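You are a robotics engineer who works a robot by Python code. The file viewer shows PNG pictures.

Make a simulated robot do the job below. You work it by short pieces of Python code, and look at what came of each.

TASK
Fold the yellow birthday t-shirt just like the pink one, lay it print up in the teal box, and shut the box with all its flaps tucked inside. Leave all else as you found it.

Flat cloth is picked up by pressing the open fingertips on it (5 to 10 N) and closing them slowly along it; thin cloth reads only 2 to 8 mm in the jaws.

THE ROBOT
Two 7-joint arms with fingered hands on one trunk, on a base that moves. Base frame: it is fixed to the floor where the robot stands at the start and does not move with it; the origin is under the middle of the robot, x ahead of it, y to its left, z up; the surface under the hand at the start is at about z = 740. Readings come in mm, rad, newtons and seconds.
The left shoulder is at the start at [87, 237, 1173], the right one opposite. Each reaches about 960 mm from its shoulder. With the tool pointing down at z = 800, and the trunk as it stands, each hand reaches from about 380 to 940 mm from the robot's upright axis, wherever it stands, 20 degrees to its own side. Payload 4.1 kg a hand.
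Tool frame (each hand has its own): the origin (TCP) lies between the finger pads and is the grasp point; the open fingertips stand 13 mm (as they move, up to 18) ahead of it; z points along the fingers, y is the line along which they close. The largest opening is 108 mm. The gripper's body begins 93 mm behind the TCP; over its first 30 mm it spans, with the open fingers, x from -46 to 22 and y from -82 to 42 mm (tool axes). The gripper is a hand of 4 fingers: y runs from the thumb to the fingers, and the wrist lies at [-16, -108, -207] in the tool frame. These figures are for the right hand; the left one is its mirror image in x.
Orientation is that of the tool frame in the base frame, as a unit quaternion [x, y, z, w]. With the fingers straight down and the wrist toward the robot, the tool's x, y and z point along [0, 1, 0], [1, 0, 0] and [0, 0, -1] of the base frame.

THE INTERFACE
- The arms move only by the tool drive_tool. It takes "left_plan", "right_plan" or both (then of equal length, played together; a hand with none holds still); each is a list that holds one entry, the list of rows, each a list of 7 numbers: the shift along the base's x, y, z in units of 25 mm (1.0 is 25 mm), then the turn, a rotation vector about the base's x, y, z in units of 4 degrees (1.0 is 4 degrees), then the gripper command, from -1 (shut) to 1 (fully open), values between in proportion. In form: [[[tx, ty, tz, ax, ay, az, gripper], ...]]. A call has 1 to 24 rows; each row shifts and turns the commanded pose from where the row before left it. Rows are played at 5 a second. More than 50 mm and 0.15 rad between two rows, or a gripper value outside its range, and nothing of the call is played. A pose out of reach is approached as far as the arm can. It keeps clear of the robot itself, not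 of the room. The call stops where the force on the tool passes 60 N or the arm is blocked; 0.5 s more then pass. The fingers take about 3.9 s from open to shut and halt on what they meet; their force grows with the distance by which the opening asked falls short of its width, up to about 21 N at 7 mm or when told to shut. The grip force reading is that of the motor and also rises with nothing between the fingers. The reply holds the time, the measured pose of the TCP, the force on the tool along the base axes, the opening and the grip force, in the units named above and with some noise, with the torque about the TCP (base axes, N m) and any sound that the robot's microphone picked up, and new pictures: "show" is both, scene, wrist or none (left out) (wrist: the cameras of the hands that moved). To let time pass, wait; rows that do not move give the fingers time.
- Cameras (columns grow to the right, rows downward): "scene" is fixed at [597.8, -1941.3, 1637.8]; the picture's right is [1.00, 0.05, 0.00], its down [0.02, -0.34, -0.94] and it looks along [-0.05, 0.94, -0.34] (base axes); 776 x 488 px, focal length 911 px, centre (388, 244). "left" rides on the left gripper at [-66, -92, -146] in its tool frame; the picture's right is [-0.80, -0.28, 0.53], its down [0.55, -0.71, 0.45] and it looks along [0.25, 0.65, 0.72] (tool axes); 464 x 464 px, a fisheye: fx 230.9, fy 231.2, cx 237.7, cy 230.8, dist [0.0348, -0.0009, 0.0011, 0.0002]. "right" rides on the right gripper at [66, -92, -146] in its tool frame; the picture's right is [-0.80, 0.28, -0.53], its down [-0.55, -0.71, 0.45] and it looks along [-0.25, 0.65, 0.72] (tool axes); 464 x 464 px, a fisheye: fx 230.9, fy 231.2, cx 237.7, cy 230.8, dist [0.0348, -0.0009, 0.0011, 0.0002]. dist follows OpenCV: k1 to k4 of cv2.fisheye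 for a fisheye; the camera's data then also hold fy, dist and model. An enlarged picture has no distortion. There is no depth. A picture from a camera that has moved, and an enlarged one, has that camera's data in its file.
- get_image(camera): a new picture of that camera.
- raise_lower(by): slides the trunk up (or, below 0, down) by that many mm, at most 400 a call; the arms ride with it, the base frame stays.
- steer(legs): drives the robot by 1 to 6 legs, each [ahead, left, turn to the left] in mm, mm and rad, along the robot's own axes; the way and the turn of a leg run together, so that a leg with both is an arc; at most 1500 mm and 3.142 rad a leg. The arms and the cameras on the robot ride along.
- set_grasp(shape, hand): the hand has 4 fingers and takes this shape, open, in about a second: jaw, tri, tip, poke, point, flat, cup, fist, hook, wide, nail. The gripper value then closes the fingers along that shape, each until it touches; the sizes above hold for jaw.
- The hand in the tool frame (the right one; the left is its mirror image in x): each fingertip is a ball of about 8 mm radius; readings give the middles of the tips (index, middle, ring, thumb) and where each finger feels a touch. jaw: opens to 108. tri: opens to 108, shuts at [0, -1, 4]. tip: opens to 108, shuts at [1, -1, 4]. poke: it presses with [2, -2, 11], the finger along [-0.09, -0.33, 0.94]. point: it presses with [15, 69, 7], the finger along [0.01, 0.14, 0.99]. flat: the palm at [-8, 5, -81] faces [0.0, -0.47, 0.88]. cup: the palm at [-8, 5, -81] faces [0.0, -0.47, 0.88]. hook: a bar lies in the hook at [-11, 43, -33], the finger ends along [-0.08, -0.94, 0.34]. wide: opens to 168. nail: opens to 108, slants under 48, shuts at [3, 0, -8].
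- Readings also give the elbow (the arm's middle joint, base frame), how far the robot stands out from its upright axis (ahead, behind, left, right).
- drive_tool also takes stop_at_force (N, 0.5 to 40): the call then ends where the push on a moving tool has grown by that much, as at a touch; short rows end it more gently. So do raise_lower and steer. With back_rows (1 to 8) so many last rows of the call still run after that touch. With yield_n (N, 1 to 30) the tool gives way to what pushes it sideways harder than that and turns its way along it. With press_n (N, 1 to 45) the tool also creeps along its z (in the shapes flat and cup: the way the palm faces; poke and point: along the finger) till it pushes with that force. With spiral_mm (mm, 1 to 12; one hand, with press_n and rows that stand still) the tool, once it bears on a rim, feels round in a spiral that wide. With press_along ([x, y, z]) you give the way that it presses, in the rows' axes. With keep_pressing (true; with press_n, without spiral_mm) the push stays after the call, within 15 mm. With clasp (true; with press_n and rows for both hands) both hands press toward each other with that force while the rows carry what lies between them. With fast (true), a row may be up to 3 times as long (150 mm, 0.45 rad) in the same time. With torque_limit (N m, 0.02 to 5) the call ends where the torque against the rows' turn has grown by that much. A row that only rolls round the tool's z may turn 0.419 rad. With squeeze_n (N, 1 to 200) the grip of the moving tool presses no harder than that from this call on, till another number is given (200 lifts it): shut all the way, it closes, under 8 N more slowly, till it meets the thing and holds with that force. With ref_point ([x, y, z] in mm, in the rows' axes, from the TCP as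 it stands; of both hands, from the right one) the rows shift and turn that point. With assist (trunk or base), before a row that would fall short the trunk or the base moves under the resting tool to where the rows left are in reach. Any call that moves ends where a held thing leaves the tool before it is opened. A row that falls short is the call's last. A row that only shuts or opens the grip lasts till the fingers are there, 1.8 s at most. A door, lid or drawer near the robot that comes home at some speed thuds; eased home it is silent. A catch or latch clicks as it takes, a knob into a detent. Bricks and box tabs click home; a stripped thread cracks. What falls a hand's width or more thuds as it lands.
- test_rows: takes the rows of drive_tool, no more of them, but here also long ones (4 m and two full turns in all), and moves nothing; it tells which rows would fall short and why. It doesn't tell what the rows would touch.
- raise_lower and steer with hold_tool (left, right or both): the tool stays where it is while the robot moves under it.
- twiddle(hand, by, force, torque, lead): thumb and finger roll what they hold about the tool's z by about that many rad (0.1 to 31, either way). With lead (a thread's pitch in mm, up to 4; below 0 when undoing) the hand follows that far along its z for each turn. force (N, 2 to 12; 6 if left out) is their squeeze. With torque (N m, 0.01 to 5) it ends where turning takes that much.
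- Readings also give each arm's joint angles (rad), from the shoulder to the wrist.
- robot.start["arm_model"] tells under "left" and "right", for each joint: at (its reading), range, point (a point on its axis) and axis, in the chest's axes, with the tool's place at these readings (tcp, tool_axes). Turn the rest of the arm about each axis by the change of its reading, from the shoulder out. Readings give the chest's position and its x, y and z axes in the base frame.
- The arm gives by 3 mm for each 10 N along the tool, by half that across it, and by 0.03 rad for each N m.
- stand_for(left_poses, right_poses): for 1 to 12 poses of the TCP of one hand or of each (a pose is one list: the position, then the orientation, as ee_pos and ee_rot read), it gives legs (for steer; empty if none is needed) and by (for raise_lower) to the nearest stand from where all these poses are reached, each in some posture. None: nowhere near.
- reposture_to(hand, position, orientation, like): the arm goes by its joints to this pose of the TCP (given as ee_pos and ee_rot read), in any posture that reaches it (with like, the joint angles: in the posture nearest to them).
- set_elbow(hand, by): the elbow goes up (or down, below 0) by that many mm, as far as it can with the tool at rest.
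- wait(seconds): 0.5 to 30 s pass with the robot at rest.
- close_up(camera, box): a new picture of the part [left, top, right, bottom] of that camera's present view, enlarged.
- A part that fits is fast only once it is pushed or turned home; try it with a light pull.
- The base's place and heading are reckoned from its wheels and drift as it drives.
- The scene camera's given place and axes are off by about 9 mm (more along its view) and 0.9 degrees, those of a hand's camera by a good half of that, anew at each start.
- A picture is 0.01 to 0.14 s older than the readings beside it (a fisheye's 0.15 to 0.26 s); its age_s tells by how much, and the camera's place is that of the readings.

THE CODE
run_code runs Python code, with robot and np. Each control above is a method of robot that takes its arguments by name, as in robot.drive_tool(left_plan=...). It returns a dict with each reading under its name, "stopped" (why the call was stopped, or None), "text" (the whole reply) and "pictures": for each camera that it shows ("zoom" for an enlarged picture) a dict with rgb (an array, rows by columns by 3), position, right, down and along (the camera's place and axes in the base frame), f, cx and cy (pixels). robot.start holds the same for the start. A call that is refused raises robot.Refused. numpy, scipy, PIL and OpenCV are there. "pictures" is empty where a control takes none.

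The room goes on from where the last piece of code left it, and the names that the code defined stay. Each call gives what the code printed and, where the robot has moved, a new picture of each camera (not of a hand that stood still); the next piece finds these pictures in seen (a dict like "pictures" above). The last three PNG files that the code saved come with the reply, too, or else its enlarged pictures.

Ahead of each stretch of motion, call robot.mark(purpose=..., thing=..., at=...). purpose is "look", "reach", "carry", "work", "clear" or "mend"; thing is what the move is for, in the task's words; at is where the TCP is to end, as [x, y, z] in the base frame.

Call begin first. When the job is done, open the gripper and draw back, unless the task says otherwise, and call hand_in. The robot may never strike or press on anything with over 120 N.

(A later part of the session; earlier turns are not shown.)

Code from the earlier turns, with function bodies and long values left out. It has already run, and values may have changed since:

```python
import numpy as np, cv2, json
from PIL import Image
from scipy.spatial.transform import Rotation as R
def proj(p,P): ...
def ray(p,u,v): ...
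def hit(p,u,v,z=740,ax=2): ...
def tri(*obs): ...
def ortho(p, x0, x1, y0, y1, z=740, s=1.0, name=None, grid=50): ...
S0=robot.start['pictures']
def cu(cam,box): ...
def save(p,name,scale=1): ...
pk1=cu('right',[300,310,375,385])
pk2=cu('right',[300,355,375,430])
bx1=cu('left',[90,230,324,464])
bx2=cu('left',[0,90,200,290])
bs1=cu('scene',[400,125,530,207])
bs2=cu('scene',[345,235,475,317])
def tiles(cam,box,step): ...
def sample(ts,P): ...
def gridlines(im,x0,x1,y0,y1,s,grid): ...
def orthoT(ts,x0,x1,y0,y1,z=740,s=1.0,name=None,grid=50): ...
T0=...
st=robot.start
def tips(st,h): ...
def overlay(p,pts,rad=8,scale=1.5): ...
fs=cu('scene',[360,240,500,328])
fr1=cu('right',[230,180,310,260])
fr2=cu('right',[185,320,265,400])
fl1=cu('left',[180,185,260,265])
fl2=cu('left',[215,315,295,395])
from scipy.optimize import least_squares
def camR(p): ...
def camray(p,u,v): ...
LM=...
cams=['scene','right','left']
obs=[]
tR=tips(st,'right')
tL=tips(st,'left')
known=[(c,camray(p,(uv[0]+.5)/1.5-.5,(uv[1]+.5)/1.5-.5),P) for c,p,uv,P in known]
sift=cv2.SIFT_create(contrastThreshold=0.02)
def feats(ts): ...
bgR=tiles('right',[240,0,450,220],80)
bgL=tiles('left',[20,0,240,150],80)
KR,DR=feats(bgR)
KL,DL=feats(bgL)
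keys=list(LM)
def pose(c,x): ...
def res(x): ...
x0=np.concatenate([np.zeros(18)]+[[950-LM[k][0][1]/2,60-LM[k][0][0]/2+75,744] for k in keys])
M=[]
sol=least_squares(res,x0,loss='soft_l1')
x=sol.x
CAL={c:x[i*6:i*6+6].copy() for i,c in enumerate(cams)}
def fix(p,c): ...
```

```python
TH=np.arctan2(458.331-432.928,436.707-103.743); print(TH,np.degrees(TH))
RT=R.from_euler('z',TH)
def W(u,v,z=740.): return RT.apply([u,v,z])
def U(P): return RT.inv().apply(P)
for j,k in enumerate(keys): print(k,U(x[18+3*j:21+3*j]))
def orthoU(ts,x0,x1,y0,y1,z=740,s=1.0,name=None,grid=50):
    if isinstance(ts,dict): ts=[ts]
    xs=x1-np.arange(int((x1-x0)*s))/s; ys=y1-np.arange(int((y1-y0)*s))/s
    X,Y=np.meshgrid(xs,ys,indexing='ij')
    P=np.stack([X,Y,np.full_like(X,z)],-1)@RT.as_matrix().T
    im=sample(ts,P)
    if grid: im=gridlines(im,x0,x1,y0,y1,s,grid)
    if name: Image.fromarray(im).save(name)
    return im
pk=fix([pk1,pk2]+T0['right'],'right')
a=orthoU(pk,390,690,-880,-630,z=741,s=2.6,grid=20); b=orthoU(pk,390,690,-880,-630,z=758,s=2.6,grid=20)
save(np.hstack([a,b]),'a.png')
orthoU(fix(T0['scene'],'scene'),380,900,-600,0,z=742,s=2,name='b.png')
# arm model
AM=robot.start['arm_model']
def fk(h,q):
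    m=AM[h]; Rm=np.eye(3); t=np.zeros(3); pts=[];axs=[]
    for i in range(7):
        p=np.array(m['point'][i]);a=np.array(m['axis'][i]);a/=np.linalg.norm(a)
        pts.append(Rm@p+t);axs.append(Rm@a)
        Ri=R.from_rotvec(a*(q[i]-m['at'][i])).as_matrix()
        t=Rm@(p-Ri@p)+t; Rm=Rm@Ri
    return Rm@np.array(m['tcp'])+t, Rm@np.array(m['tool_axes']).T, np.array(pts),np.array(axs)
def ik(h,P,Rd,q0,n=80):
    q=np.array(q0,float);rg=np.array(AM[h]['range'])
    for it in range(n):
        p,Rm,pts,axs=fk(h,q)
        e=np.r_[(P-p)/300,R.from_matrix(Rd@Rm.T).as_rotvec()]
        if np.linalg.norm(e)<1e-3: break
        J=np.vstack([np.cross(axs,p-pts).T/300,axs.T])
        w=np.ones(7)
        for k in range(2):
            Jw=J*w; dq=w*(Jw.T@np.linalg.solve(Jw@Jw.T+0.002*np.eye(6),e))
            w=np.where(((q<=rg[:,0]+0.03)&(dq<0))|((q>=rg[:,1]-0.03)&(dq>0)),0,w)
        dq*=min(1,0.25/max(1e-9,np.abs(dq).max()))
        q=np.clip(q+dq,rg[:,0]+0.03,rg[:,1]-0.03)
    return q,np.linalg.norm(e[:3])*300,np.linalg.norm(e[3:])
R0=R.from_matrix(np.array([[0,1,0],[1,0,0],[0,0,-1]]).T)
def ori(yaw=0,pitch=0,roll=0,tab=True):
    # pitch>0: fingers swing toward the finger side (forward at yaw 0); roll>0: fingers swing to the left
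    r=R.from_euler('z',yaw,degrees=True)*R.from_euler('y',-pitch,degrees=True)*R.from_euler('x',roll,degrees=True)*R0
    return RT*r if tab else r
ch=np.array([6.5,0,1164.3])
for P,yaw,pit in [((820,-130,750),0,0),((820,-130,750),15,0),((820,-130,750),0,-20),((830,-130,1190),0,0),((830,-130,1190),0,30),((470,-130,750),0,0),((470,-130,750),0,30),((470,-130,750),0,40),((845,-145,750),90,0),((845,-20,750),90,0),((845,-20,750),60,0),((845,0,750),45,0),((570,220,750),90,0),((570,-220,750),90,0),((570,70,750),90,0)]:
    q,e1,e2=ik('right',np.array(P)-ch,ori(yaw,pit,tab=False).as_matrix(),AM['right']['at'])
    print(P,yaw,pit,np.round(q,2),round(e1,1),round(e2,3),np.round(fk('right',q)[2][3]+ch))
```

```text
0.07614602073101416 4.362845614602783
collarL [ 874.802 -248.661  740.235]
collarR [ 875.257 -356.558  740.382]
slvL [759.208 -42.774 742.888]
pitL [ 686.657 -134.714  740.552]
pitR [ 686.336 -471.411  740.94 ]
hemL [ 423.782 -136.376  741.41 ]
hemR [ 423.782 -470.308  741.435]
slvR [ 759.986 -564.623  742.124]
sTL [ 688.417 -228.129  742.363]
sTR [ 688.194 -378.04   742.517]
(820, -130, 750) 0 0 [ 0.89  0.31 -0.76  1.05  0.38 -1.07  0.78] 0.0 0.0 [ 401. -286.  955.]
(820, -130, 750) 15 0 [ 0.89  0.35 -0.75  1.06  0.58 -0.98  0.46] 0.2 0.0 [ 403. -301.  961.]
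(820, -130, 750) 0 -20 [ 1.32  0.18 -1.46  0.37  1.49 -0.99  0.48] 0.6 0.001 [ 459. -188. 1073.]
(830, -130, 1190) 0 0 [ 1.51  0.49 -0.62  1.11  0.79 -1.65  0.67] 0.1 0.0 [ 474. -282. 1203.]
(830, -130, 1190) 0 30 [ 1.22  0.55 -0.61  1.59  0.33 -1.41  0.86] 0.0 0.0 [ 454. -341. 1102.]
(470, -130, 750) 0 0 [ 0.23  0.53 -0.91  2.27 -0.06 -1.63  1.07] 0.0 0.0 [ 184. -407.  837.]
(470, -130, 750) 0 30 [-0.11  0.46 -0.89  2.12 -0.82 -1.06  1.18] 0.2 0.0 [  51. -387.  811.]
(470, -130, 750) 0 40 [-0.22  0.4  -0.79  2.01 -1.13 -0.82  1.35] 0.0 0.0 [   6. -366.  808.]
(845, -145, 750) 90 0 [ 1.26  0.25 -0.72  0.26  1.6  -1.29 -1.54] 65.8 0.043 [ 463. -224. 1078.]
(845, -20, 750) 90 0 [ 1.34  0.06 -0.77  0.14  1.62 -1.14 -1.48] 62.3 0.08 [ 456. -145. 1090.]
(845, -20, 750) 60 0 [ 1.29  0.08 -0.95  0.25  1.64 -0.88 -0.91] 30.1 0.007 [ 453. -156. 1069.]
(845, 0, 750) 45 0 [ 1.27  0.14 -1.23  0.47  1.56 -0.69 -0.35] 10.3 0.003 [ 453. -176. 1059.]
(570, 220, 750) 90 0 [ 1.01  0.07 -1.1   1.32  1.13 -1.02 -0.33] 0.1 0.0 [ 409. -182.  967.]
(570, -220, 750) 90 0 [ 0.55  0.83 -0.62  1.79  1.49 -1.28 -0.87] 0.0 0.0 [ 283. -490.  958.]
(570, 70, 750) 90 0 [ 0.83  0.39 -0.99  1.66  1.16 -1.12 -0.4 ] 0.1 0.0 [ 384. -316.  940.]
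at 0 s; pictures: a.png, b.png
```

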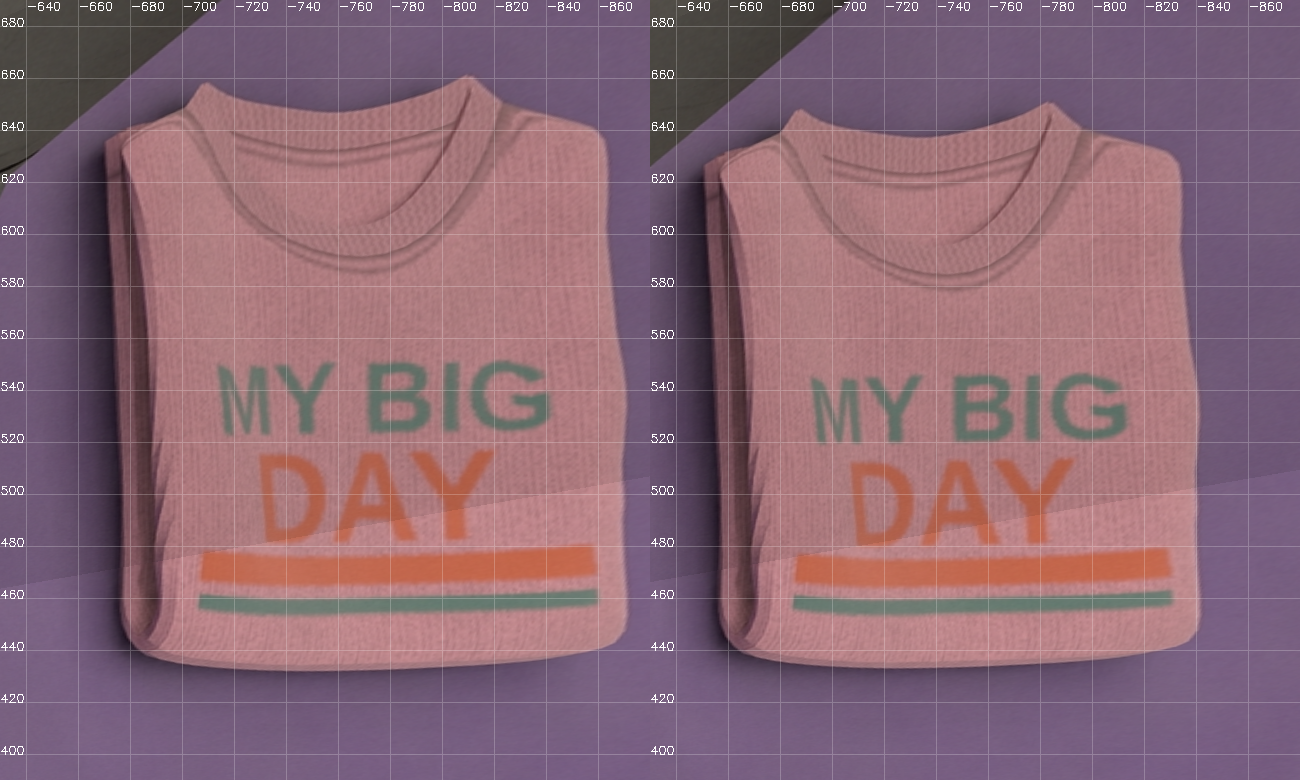

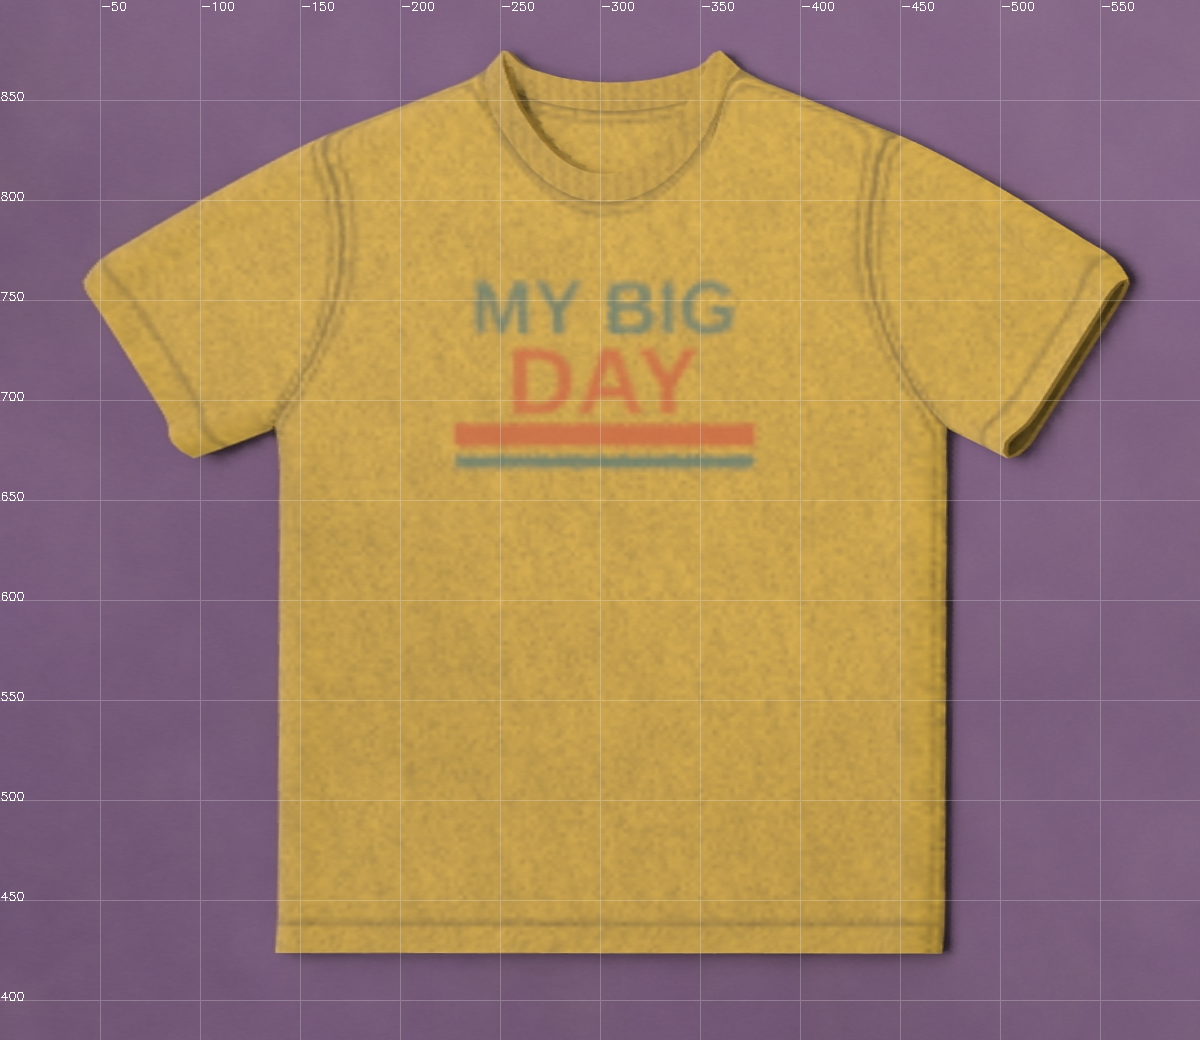

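```python
def segd(a,b,c,d):
    t=np.linspace(0,1,12)[:,None]; A=a+(b-a)*t; B=c+(d-c)*t
    return np.min(np.linalg.norm(A[:,None]-B[None],axis=-1))
def caps(h,q):
    p,Rm,pts,ax=fk(h,q); sg=1 if h=='right' else -1
    cam=p+Rm@[66*sg,-92,-146]; kn=p+Rm@[-12*sg,10,-90]
    return [(pts[1],pts[3],65),(pts[3],pts[5],55),(pts[5],p+Rm@[-16*sg,-70,-160],55),(p+Rm@[-16*sg,-70,-160],kn,42),(kn,p+Rm@[-8*sg,0,-10],30),(cam,cam,25)]
def evalstand(b,poses,dz=0,verbose=False):
    Rb=R.from_euler('z',b[2],degrees=True); q={h:np.array(AM[h]['at']) for h in('left','right')}
    worst=0;mc=1e9;mel=[9,0]
    for name,pr,pl in poses:
        o=[]
        for h,pp in(('right',pr),('left',pl)):
            P=Rb.inv().apply(np.array(pp[0],float)-[b[0],b[1],0])-[6.5,0,1164.3+dz]
            Rd=(Rb.inv()*ori(*pp[1:],tab=False)).as_matrix()
            q[h],e1,e2=ik(h,P,Rd,q[h]); worst=max(worst,e1+300*e2); mel=[min(mel[0],q[h][3]),max(mel[1],q[h][3])]
            o.append((round(e1+300*e2),np.round(q[h],2)))
        c=min(segd(a[0],a[1],b_[0],b_[1])-a[2]-b_[2] for a in caps('left',q['left']) for b_ in caps('right',q['right']))
        mc=min(mc,c)
        if verbose: print(name,o,round(c))
    return round(worst),round(mc),np.round(mel,2)
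def plan(vf):
    return [('pinch',((820,-389.5,757),90),((445,-389.5,757),-90)),
    ('up',((820,-389.5,950),90),((445,-389.5,950),-90)),
    ('top',((820,vf-360,1115),90),((445,vf-360,1115),-90)),
    ('mid',((820,vf-130,930),90,20),((445,vf-130,930),-90,-20)),
    ('laid',((820,vf-10,770),90,35),((445,vf-10,770),-90,-35)),
    ('p2',((735,vf-305,757),90),((445,vf-220,757),-90)),
    ('m2',((735,vf-172,870),90,15),((445,vf-172,800),-90,-15)),
    ('e2',((735,vf-45,775),90,35),((445,vf-125,770),-90,-35)),
    ('p3',((815,vf-86-60,765),40),((815,vf-86+60,765),-40)),
    ('e3',((465,vf-86-60,785),40,-20),((465,vf-86+60,785),-40,-20))]
for vf in(-100,-160):
  for bu in(60,100,130):
    for bv in(-240,-300):
        for hd in(0,15):
            print(vf,bu,bv,hd,evalstand((bu,bv,hd),plan(vf)))
```

```text
-100 60 -240 0 (39, -1, array([0.52, 2.46]))
-100 60 -240 15 (0, 3, array([0.85, 2.44]))
-100 60 -300 0 (59, 3, array([0.42, 2.48]))
-100 60 -300 15 (0, 3, array([0.67, 2.35]))
-100 100 -240 0 (23, 2, array([0.42, 2.48]))
-100 100 -240 15 (12, -1, array([1.15, 2.48]))
-100 100 -300 0 (344, -57, array([0.26, 2.48]))
-100 100 -300 15 (0, 3, array([1.05, 2.47]))
-100 130 -240 0 (50, 0, array([0.9 , 2.48]))
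-100 130 -240 15 (27, -3, array([1.32, 2.48]))
-100 130 -300 0 (35, 5, array([0.7 , 2.48]))
-100 130 -300 15 (17, 3, array([1.23, 2.48]))
-160 60 -240 0 (27, -46, array([0.57, 2.38]))
-160 60 -240 15 (9, -33, array([0.93, 2.48]))
-160 60 -300 0 (39, -1, array([0.52, 2.47]))
-160 60 -300 15 (0, 3, array([0.85, 2.45]))
-160 100 -240 0 (0, -18, array([0.7 , 2.47]))
-160 100 -240 15 (32, -26, array([1.21, 2.48]))
-160 100 -300 0 (0, 3, array([0.42, 2.48]))
-160 100 -300 15 (12, -1, array([1.15, 2.48]))
-160 130 -240 0 (8, -11, array([1.  , 2.48]))
-160 130 -240 15 (26, -28, array([1.37, 2.48]))
-160 130 -300 0 (16, 1, array([0.9 , 2.48]))
-160 130 -300 15 (27, -3, array([1.32, 2.48]))
at 0 s; pictures: none, as the robot has not moved
```

```python
for b in[(80,-300,10),(90,-310,5),(70,-300,12)]:
    print(b,evalstand(b,plan(-130),verbose=True))
pl=plan(-130)
def p7(pp): return list(W(*pp[0]))+list(ori(*pp[1:]).as_quat())
print(robot.stand_for(left_poses=[p7(a[2]) for a in pl],right_poses=[p7(a[1]) for a in pl]))
g=cu('scene',[130,400,330,488]); save(g,'a.png')
g=cu('right',[0,360,104,464]);g2=cu('left',[340,380,424,464]); save(np.hstack([g['rgb'],g2['rgb']]),'b.png')
```

```text
pinch [(0, array([ 0.83,  0.64, -0.65,  1.23,  1.49, -1.26, -0.97])), (0, array([ 1.14,  0.38, -1.68,  2.1 ,  0.77, -0.78,  0.4 ]))] 170
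up [(0, array([ 1.01,  0.78, -0.55,  1.44,  1.6 , -1.48, -0.71])), (0, array([ 1.49,  0.49, -1.41,  2.33,  1.16, -0.88,  0.51]))] 114
top [(0, array([ 1.2 ,  0.96, -0.43,  1.32,  1.79, -1.75, -0.73])), (0, array([ 1.86,  0.34, -1.14,  2.07,  1.6 , -0.95,  0.48]))] 29
mid [(0, array([ 0.95,  0.59, -0.49,  1.37,  1.64, -1.23, -0.78])), (0, array([ 1.6 ,  0.66, -1.49,  2.43,  1.4 , -1.07,  0.38]))] 176
laid [(0, array([ 0.93,  0.22, -0.4 ,  0.76,  1.77, -1.07, -1.4 ])), (0, array([ 1.37,  0.69, -1.84,  2.35,  1.05, -1.16,  0.29]))] 192
p2 [(0, array([ 0.61,  0.84, -0.62,  1.65,  1.49, -1.21, -0.81])), (0, array([ 1.1 ,  0.48, -1.66,  2.17,  0.78, -0.79,  0.33]))] 208
m2 [(0, array([ 0.72,  0.72, -0.54,  1.74,  1.55, -1.16, -0.63])), (0, array([ 1.32,  0.5 , -1.66,  2.27,  0.99, -1.  ,  0.4 ]))] 179
e2 [(0, array([ 0.64,  0.4 , -0.52,  1.41,  1.67, -0.93, -1.06])), (0, array([ 1.42,  0.39, -1.78,  2.19,  1.14, -1.2 ,  0.43]))] 135
p3 [(0, array([ 0.7 ,  0.42, -0.68,  1.51,  0.6 , -1.15,  0.3 ])), (0, array([ 1.23,  0.54, -1.49,  1.31,  1.22, -0.6 ,  0.29]))] 42
e3 [(0, array([ 0.41,  0.36, -0.96,  2.37,  0.41, -1.98,  0.81])), (0, array([ 1.1 ,  0.84, -1.62,  2.4 ,  0.75, -1.22,  1.04]))] 3
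(80, -300, 10) (0, 3, array([0.76, 2.43]))
pinch [(0, array([ 0.91,  0.53, -0.72,  1.16,  1.48, -1.25, -0.98])), (0, array([ 1.07,  0.49, -1.66,  2.19,  0.67, -0.83,  0.45]))] 175
up [(0, array([ 1.09,  0.67, -0.62,  1.39,  1.59, -1.46, -0.71])), (0, array([ 1.43,  0.6 , -1.4 ,  2.44,  1.09, -0.93,  0.59]))] 125
top [(0, array([ 1.28,  0.85, -0.5 ,  1.29,  1.77, -1.73, -0.73])), (0, array([ 1.82,  0.44, -1.14,  2.18,  1.56, -0.97,  0.58]))] 40
mid [(0, array([ 1.02,  0.47, -0.55,  1.31,  1.63, -1.22, -0.79])), (13, array([ 0.86,  0.38, -0.79,  2.48,  1.3 , -1.98,  0.26]))] 181
laid [(0, array([ 1.07,  0.07, -0.4 ,  0.5 ,  1.8 , -1.1 , -1.54])), (0, array([ 0.56,  0.63, -1.07,  2.42,  0.86, -1.89, -0.08]))] 176
p2 [(0, array([ 0.71,  0.75, -0.73,  1.61,  1.47, -1.2 , -0.8 ])), (0, array([ 0.43,  0.35, -1.04,  2.25,  0.75, -1.43, -0.18]))] 208
m2 [(0, array([ 0.81,  0.63, -0.64,  1.7 ,  1.54, -1.14, -0.62])), (0, array([ 0.59,  0.35, -1.04,  2.35,  0.84, -1.75, -0.  ]))] 179
e2 [(0, array([ 0.71,  0.31, -0.6 ,  1.34,  1.68, -0.92, -1.08])), (0, array([ 0.67,  0.34, -1.18,  2.26,  0.83, -1.96,  0.07]))] 136
p3 [(0, array([ 0.78,  0.34, -0.76,  1.44,  0.6 , -1.13,  0.31])), (0, array([ 0.75,  0.38, -0.61,  1.41,  0.79, -1.15, -0.07]))] 42
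e3 [(0, array([ 0.46,  0.28, -1.04,  2.31,  0.41, -1.97,  0.8 ])), (0, array([ 0.32,  0.54, -0.79,  2.45,  0.58, -1.87,  0.46]))] 3
(90, -310, 5) (13, 3, array([0.5 , 2.48]))
pinch [(0, array([ 0.82,  0.67, -0.62,  1.21,  1.49, -1.27, -0.98])), (0, array([ 1.18,  0.35, -1.68,  2.06,  0.82, -0.75,  0.35]))] 167
up [(0, array([ 0.99,  0.81, -0.53,  1.42,  1.61, -1.48, -0.72])), (0, array([ 1.52,  0.46, -1.42,  2.28,  1.21, -0.85,  0.45]))] 111
top [(0, array([ 1.18,  0.99, -0.42,  1.3 ,  1.79, -1.76, -0.75])), (0, array([ 1.87,  0.31, -1.15,  2.01,  1.64, -0.93,  0.41]))] 26
mid [(0, array([ 0.93,  0.62, -0.46,  1.36,  1.65, -1.24, -0.79])), (0, array([ 1.63,  0.63, -1.51,  2.38,  1.43, -1.04,  0.32]))] 172
laid [(0, array([ 0.93,  0.25, -0.37,  0.75,  1.77, -1.08, -1.41])), (0, array([ 1.41,  0.65, -1.85,  2.3 ,  1.09, -1.12,  0.25]))] 188
p2 [(0, array([ 0.59,  0.86, -0.59,  1.64,  1.5 , -1.21, -0.82])), (0, array([ 1.14,  0.45, -1.67,  2.12,  0.84, -0.75,  0.29]))] 208
m2 [(0, array([ 0.7 ,  0.75, -0.51,  1.74,  1.56, -1.16, -0.64])), (0, array([ 1.35,  0.47, -1.67,  2.22,  1.04, -0.96,  0.36]))] 179
e2 [(0, array([ 0.63,  0.42, -0.49,  1.4 ,  1.68, -0.94, -1.07])), (0, array([ 1.46,  0.35, -1.78,  2.14,  1.18, -1.16,  0.38]))] 133
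p3 [(0, array([ 0.69,  0.46, -0.65,  1.51,  0.61, -1.14,  0.29])), (0, array([ 1.26,  0.46, -1.5 ,  1.21,  1.32, -0.59,  0.19]))] 41
e3 [(0, array([ 0.39,  0.38, -0.92,  2.37,  0.42, -1.97,  0.8 ])), (0, array([ 1.17,  0.8 , -1.65,  2.35,  0.79, -1.18,  1.03]))] 3
(70, -300, 12) (0, 3, array([0.75, 2.38]))
{'stopped': None, 'text': 'legs: [[225.0, -375.0, 0.0], [0.0, 0.0, 0.524]]\nby: -100.0', 'legs': [[225.0, -375.0, 0.0], [0.0, 0.0, 0.524]], 'by': -100.0, 'pictures': {}}
at 0 s; pictures: scene, a.png, b.png
```

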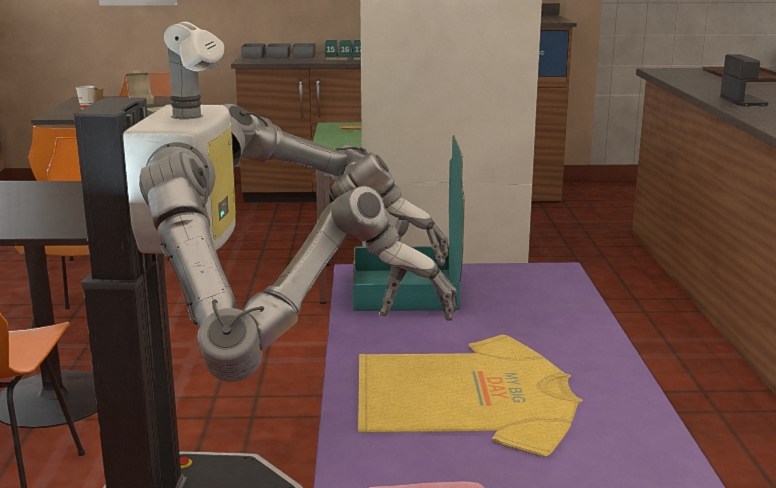

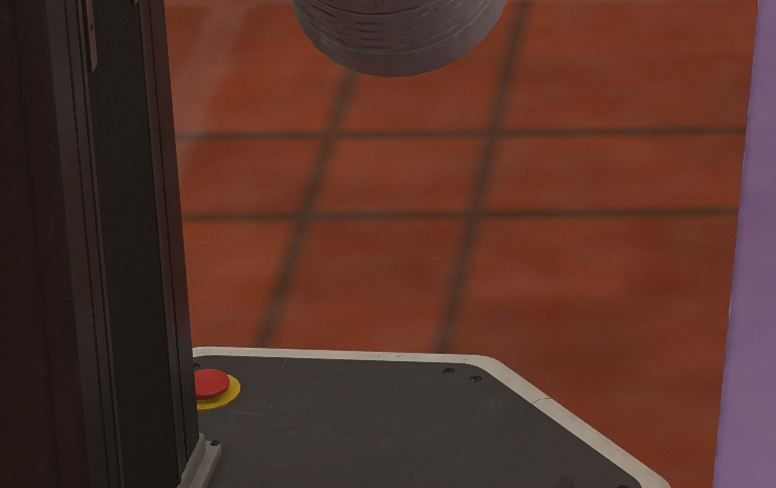

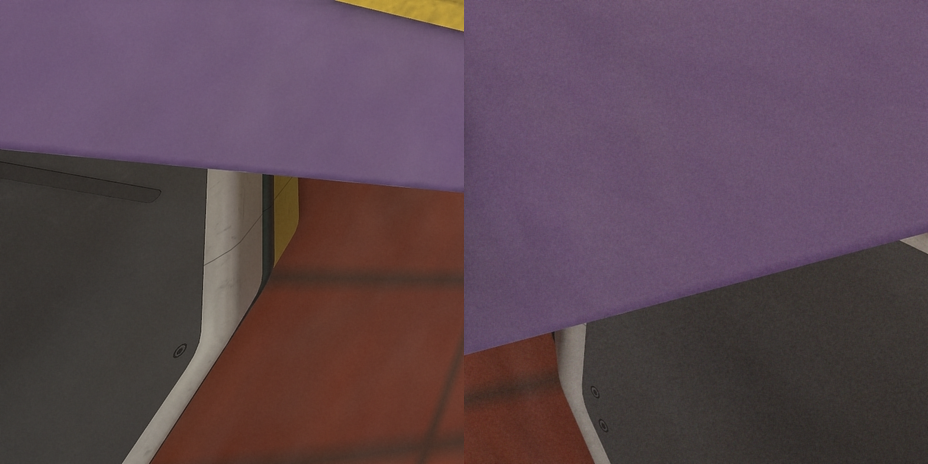

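```python
B1=fix(bx1,'left');B2=fix(bx2,'left');C1=fix(bs1,'scene');C2=fix(bs2,'scene')
def px(u,v,s,ox=0,oy=0): return ((u-ox+.5)/s-.5,(v-oy+.5)/s-.5)
def show(n,*o):
    X,e=tri(*o); print(n,np.round(U(X),1),np.round(e,1)); return U(X)
show('right flap top outer',(B2,*px(1226,464,1.7,789)),(C1,*px(497,573,1.3)))
show('right flap top inner',(B2,*px(1100,507,1.7,789)),(C1,*px(482,458,1.3)))
show('front flap right root',(B2,*px(1072,503,1.7,789)),(C1,*px(481,430,1.3)))
show('front flap right round',(B2,*px(880,399,1.7,789)),(C1,*px(483,252,1.3)))
show('front right top',(B1,*px(741,572,1.7)),(C2,*px(62,1021,1.3,0,634)))
show('front left top',(B1,*px(395,697,1.7)),(C2,*px(72,727,1.3,0,634)))
show('front right bottom',(B1,*px(762,526,1.7)),(C2,*px(66,1221,1.3,0,634)))
show('inner front left bottom',(B1,*px(483,623,1.7)),(C2,*px(93,910,1.3,0,634)))
show('inner back left bottom',(B1,*px(481,324,1.7)),(C2,*px(806,899,1.3,0,634)))
F1=fix(fl1,'left')
show('back right top',(F1,*px(352,596,1.5)),(C2,*px(893,1012,1.3,0,634)))
orthoU(fix(T0['left'],'left'),370,700,60,450,z=815,s=2.5,grid=20,name='a.png')
orthoU(fix(T0['scene'],'scene'),370,700,60,450,z=815,s=2.5,grid=20,name='b.png')
```

```text
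right flap top outer [ 671.4   66.6 1040.6] [0.7 0.7]
right flap top inner [ 672.   122.8 1062.3] [0.2 0.2]
front flap right root [ 672.1  128.7 1069.5] [0.1 0.1]
front flap right round [ 673.8  134.7 1120.9] [3.9 3.9]
front right top [407.4 113.1 809.4] [0.3 0.3]
front left top [407.  406.8 806.9] [0.1 0.1]
front right bottom [405.9 117.  739. ] [1.6 1.6]
inner front left bottom [412.4 394.7 741.8] [1.5 1.5]
inner back left bottom [670.  389.9 744. ] [0.8 0.8]
back right top [672.6 112.9 809.6] [0.2 0.2]
at 0 s; pictures: a.png, b.png
```

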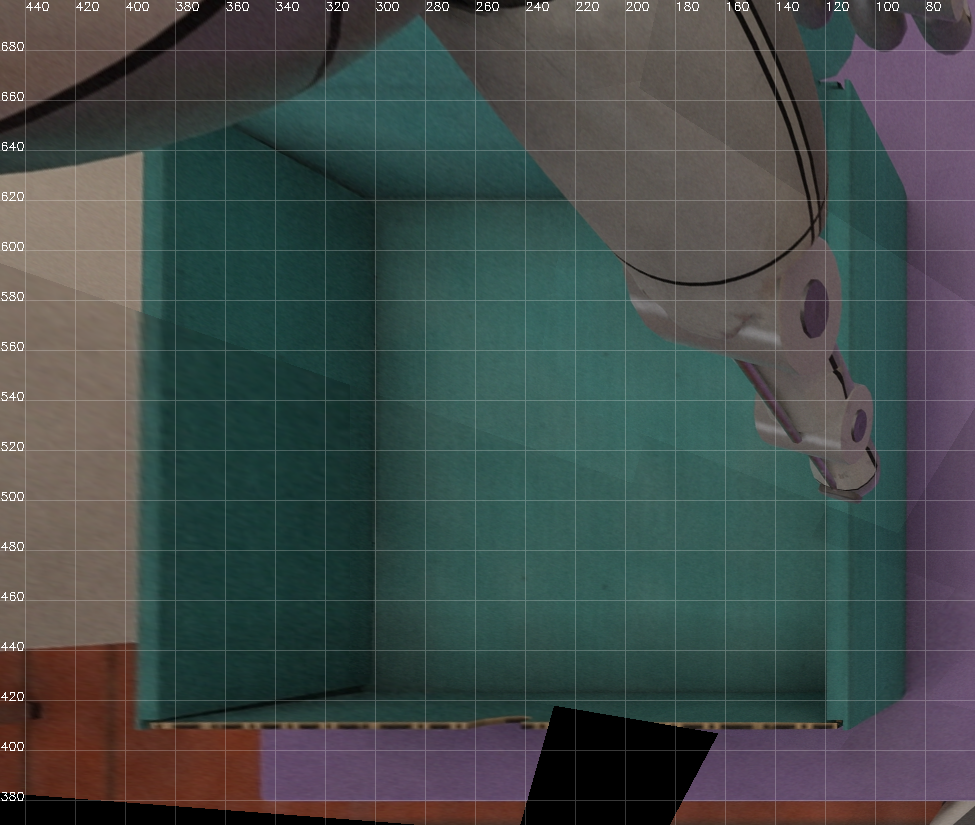

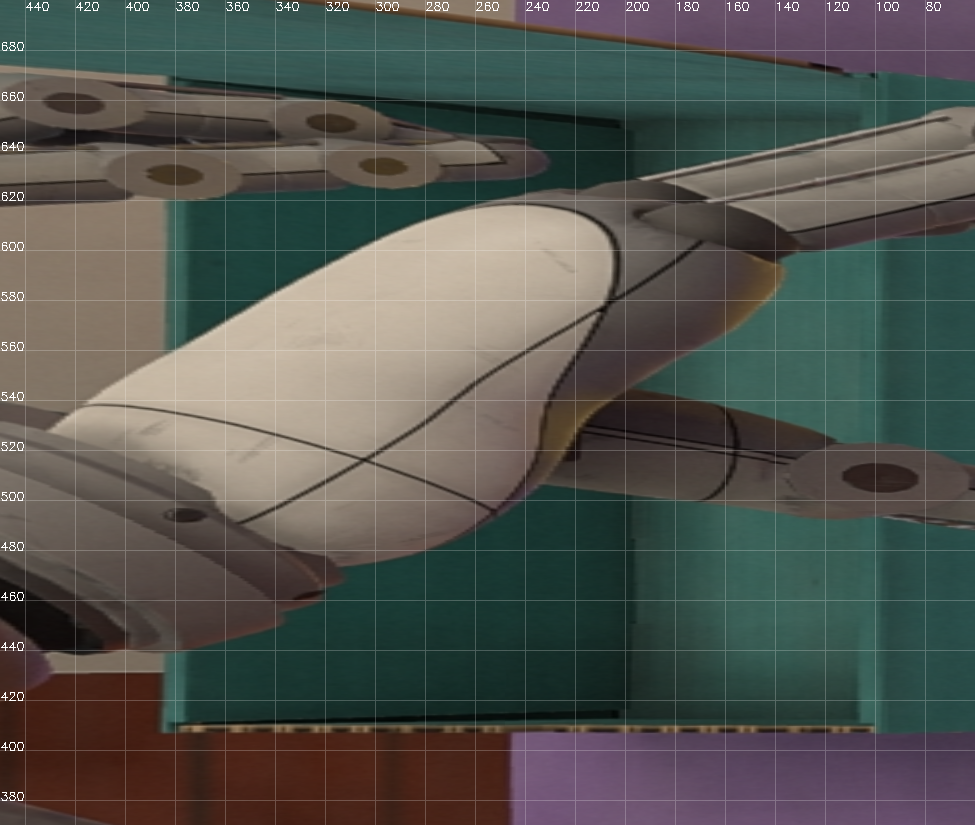

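```python
def leg_to(cur,u,v,hd):
    P=W(u,v,0)[:2]-np.array(cur[:2]); th=TH+np.radians(hd)-cur[2]
    a=-(cur[2]+th/2); d=np.array([[np.cos(a),-np.sin(a)],[np.sin(a),np.cos(a)]])@P/np.sinc(th/2/np.pi)
    return [float(d[0]),float(d[1]),float(th)]
cur=st['robot x, y, heading']; lg=leg_to(cur,80,-305,10); print(lg)
for f in np.linspace(0,1,11):
    th=lg[2]*f; b=R.from_euler('z',th/2).apply([lg[0]*f,lg[1]*f,0])
    print(round(f,1),[np.round(U(b+R.from_euler('z',th).apply(p))[:2]) for p in([632,98,900],[632,160,900])])
```

```text
[67.09397298209333, -310.5849897047587, 0.2496789459304471]
0.0 [array([638.,  50.]), array([642., 111.])]
0.1 [array([641.,  34.]), array([644.,  96.])]
0.2 [array([645.,  19.]), array([646.,  81.])]
0.3 [array([649.,   3.]), array([649.,  65.])]
0.4 [array([653., -12.]), array([652.,  50.])]
0.5 [array([658., -27.]), array([655.,  35.])]
0.6 [array([663., -42.]), array([659.,  20.])]
0.7 [array([669., -57.]), array([663.,   5.])]
0.8 [array([675., -72.]), array([667., -10.])]
0.9 [array([681., -87.]), array([672., -25.])]
1.0 [array([ 688., -101.]), array([677., -40.])]
at 0 s; pictures: none, as the robot has not moved
```

```python
robot.mark(purpose='reach',thing='yellow birthday t-shirt',at=[float(a) for a in W(820,-389.5,757)])
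st=robot.steer(legs=[lg]); print(st['text'])
```

```text
t: 2.5
left_ee_pos: [616.9, -69.8, 894.6]
left_ee_rot: [0.614, 0.79, -0.001, -0.002]
left_wrist_force: [-0.1, 0.6, -1.0]
left_wrist_torque: [-0.2, -0.01, -0.04]
left_width: 107.6
left_grip_force: 0.1
left_shape: jaw
left_fingertips: [[-9.1, 60.6, 3.8], [10.0, 62.6, 3.9], [28.8, 61.6, 0.3], [6.4, -61.1, 1.5]]
left_joint angles: [0.925, 0.808, -1.124, 2.337, 0.539, -1.709, 1.524]
left_elbow: [360.0, 219.0, 1031.0]
right_ee_pos: [729.0, -469.4, 937.0]
right_ee_rot: [0.614, 0.789, -0.001, -0.002]
right_wrist_force: [-0.3, 1.6, 0.9]
right_wrist_torque: [-0.3, -0.16, -0.07]
right_width: 107.9
right_grip_force: 0.0
right_shape: jaw
right_fingertips: [[9.2, 60.9, 3.8], [-10.1, 61.7, 3.7], [-28.3, 61.4, -0.4], [-7.1, -60.4, 1.3]]
right_joint angles: [0.428, 0.878, -0.29, 2.342, 0.675, -1.728, 0.846]
right_elbow: [469.0, -748.0, 955.0]
trunk travel left (down, up): [-671.0, 269.0]
robot x, y, heading: [105.8, -308.7, 0.249]
stands out: [640.0, 290.0, 520.0, 600.0]
chest position: [112.5, -308.3, 1164.3]
chest axes: [[0.9693, 0.2459, -0.0038], [-0.2459, 0.9693, 0.0012], [0.004, -0.0002, 1.0]]
at 3 s; pictures: scene, right, left
```

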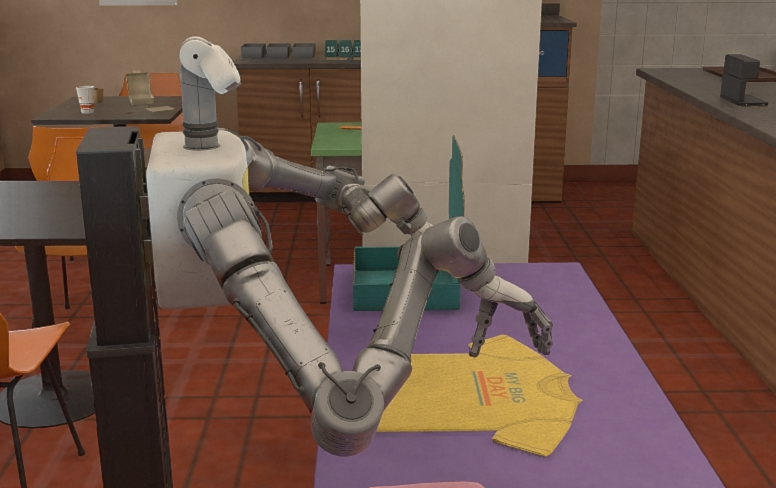

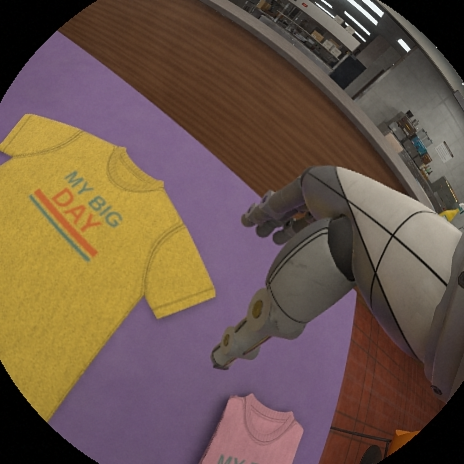

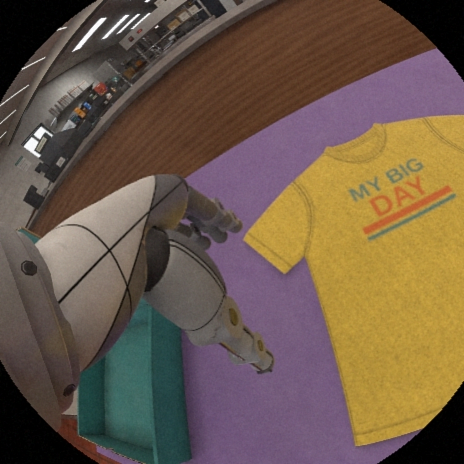

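```python
T1={'right':tiles('right',[0,100,320,464],120),'left':tiles('left',[230,100,464,464],120)}
a=orthoU(fix(T1['right'],'right'),400,900,-600,0,z=741.5,s=2,name='a.png')
b=orthoU(fix(T1['left'],'left'),400,900,-600,0,z=741.5,s=2,name='b.png')
pk3=cu('right',[195,385,274,464]); pk4=cu('right',[235,385,314,464]); save(np.hstack([pk3['rgb'],pk4['rgb']]),'c.png',1.6)
```

```text
at 3 s; pictures: a.png, b.png, c.png
```

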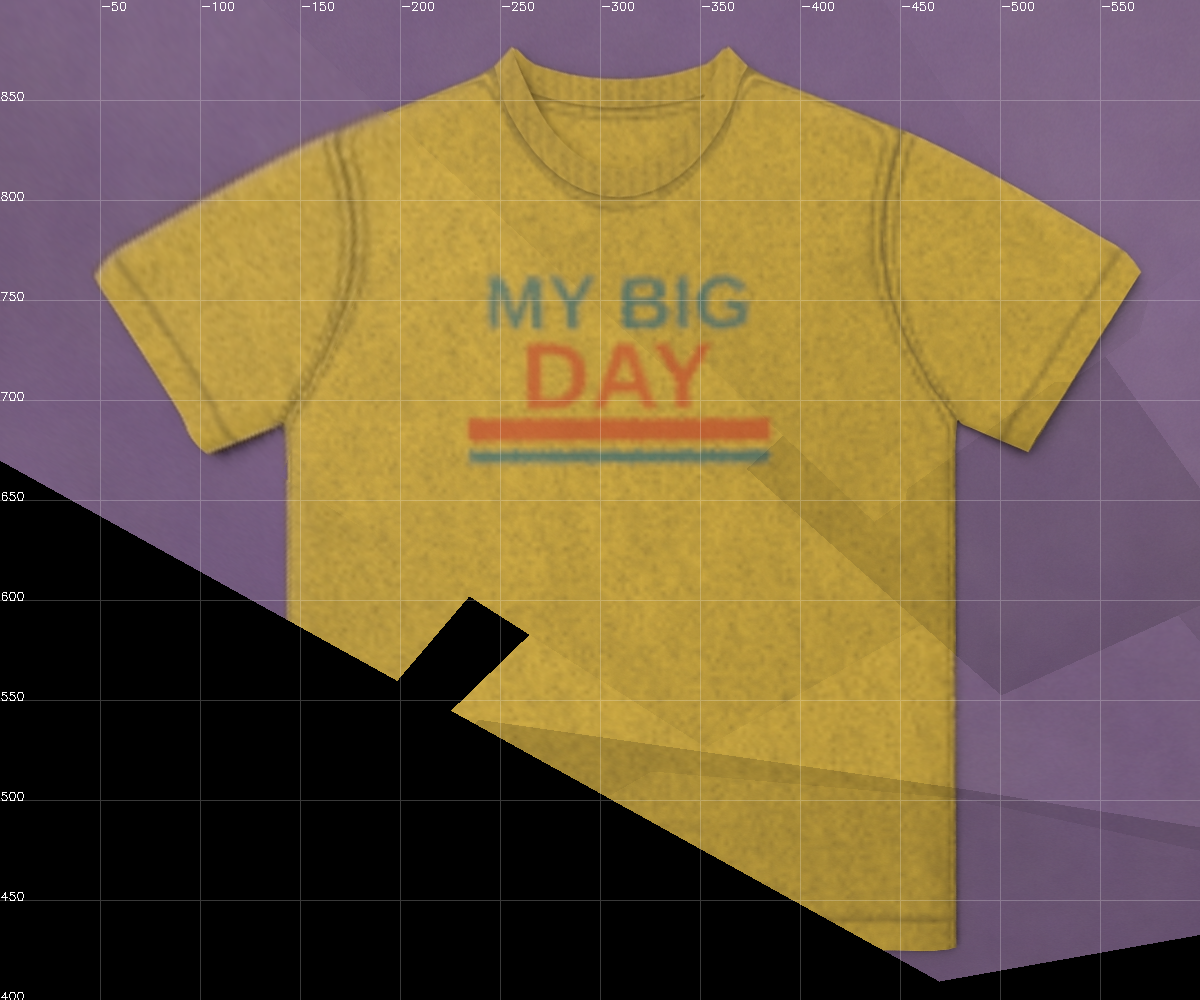

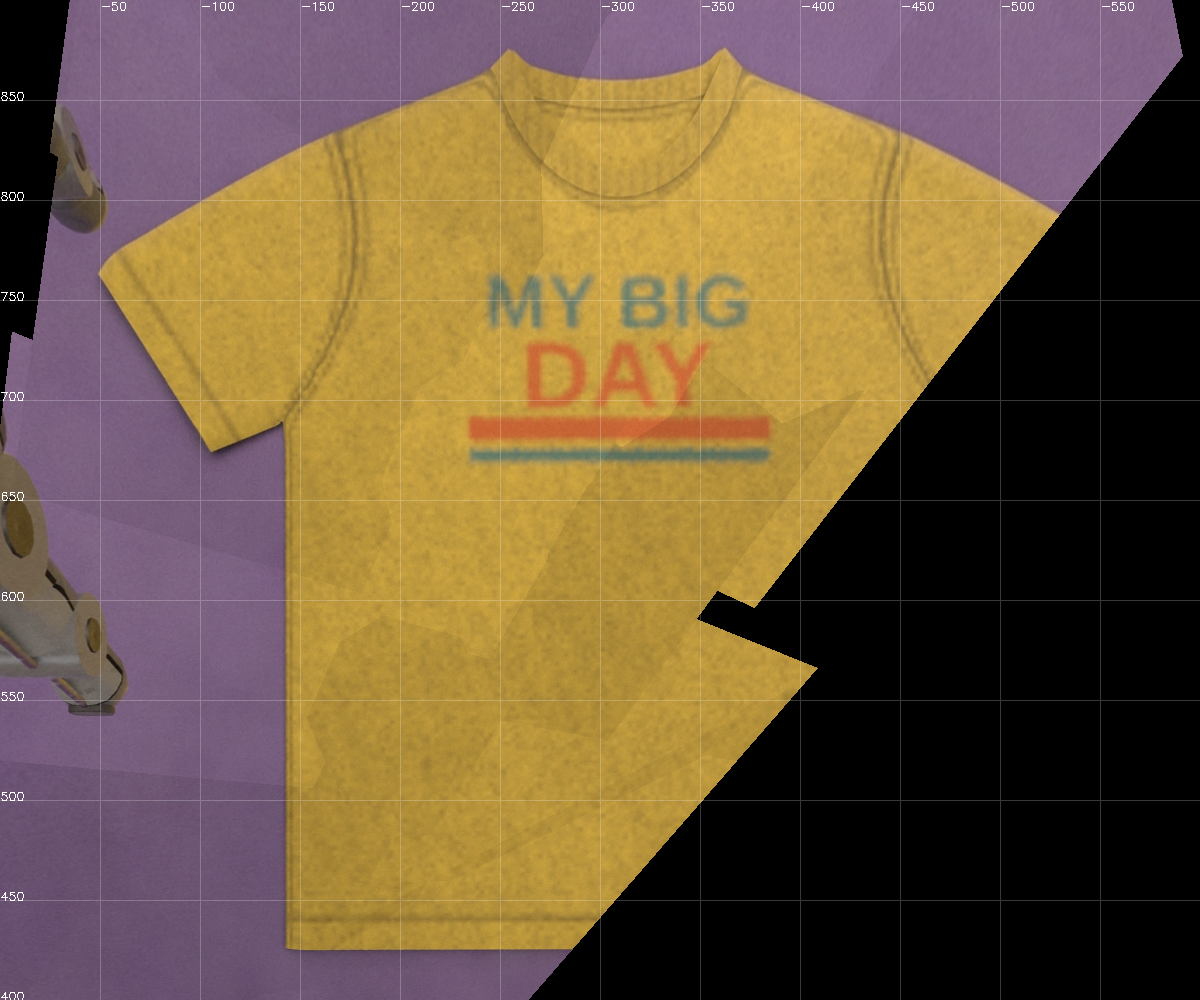

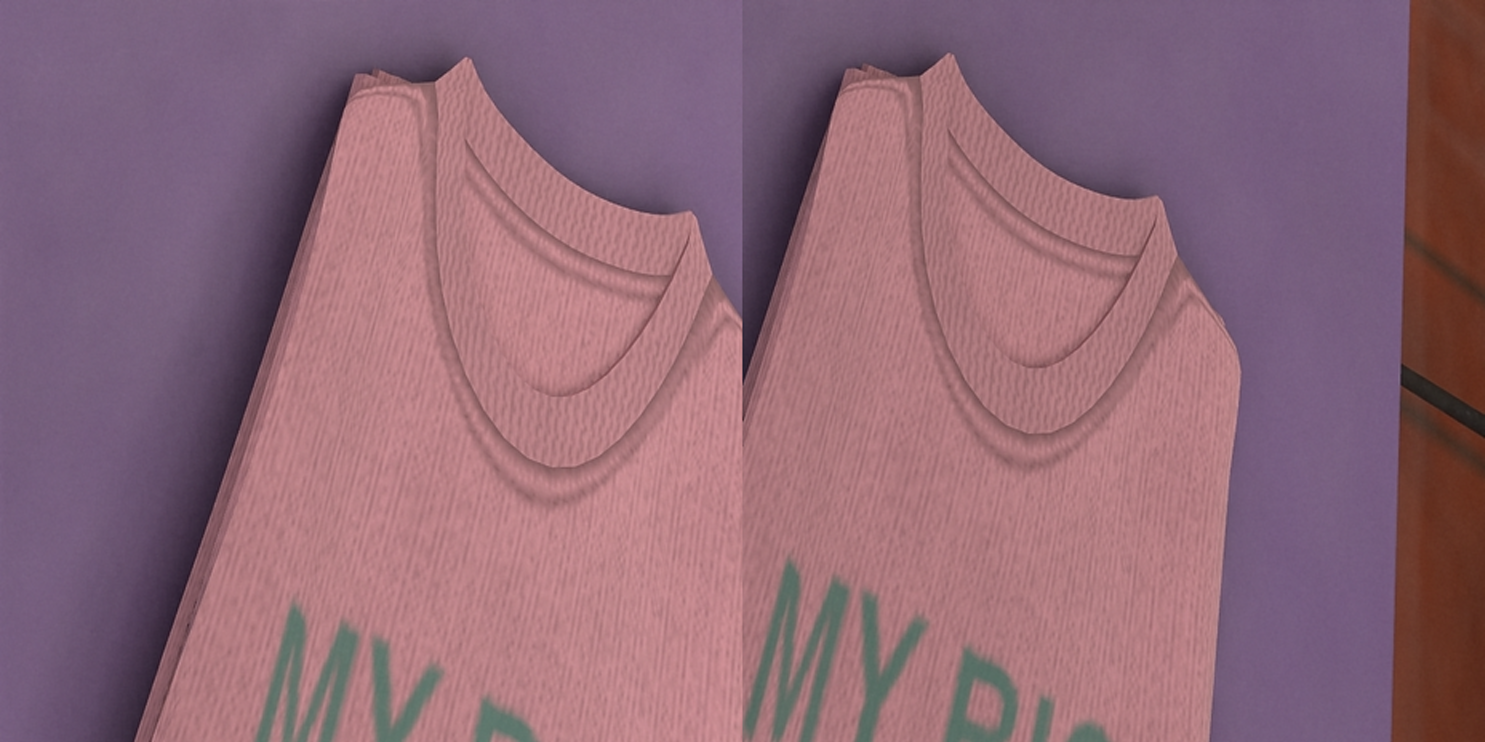

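```python
DR={'t':np.array([1.5,-6.3,0.]),'a':0.0}   # reported (table axes) = Rz(a)*true + t
def Wr(u,v,z): return RT.apply(R.from_euler('z',DR['a']).apply([u,v,z])+DR['t'])
def Ur(P): return R.from_euler('z',-DR['a']).apply(RT.inv().apply(P)-DR['t'])
def fx(p,c):
    if isinstance(p,list): return [fx(a,c) for a in p]
    q=fix(p,c)
    if c!='scene':
        q['position']=RT.apply(Ur(q['position'])); r=R.from_euler('z',-DR['a'])
        for k in('right','down','along'): q[k]=r.apply(q[k])
    return q
P1=fix(pk1,'right');P3=fx(pk3,'right');P4=fx(pk4,'right')
show('collar L',(P1,*px(237,79,1.7)),(P3,*px(466,58,1.6)))
show('collar R',(P1,*px(433,174,1.7)),(P3,*px(691,212,1.6)))
show('hem corner L',(P1,*px(160,103,1.7)),(P3,*px(357,74,1.6)))
show('shoulder L',(P1,*px(173,120,1.7)),(P3,*px(348,100,1.6)))
show('shoulder R',(P1,*px(540,293,1.7)),(P4,*px(1240,360,1.6,742.4)))
show('M top',(P1,*px(267,465,1.7)),(P3,*px(294,601,1.6)))
show('neck bottom',(P1,*px(404,365,1.7)),(P3,*px(562,467,1.6)))
orthoU(fx([pk3,pk4],'right'),500,690,-880,-630,z=757,s=4,grid=20,name='a.png')
```

```text
collar L [ 655.4 -702.2  745.8] [0.5 0.5]
collar R [ 658.8 -802.6  745.2] [0.4 0.4]
hem corner L [ 636.1 -669.5  742.9] [0.1 0.1]
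shoulder L [ 628.5 -664.8  751.6] [0.4 0.4]
shoulder R [ 633.2 -843.8  751.7] [0.9 0.9]
M top [ 545.5 -695.3  755. ] [0.2 0.2]
neck bottom [ 590.2 -768.1  749.9] [0.4 0.4]
at 3 s; pictures: a.png
```

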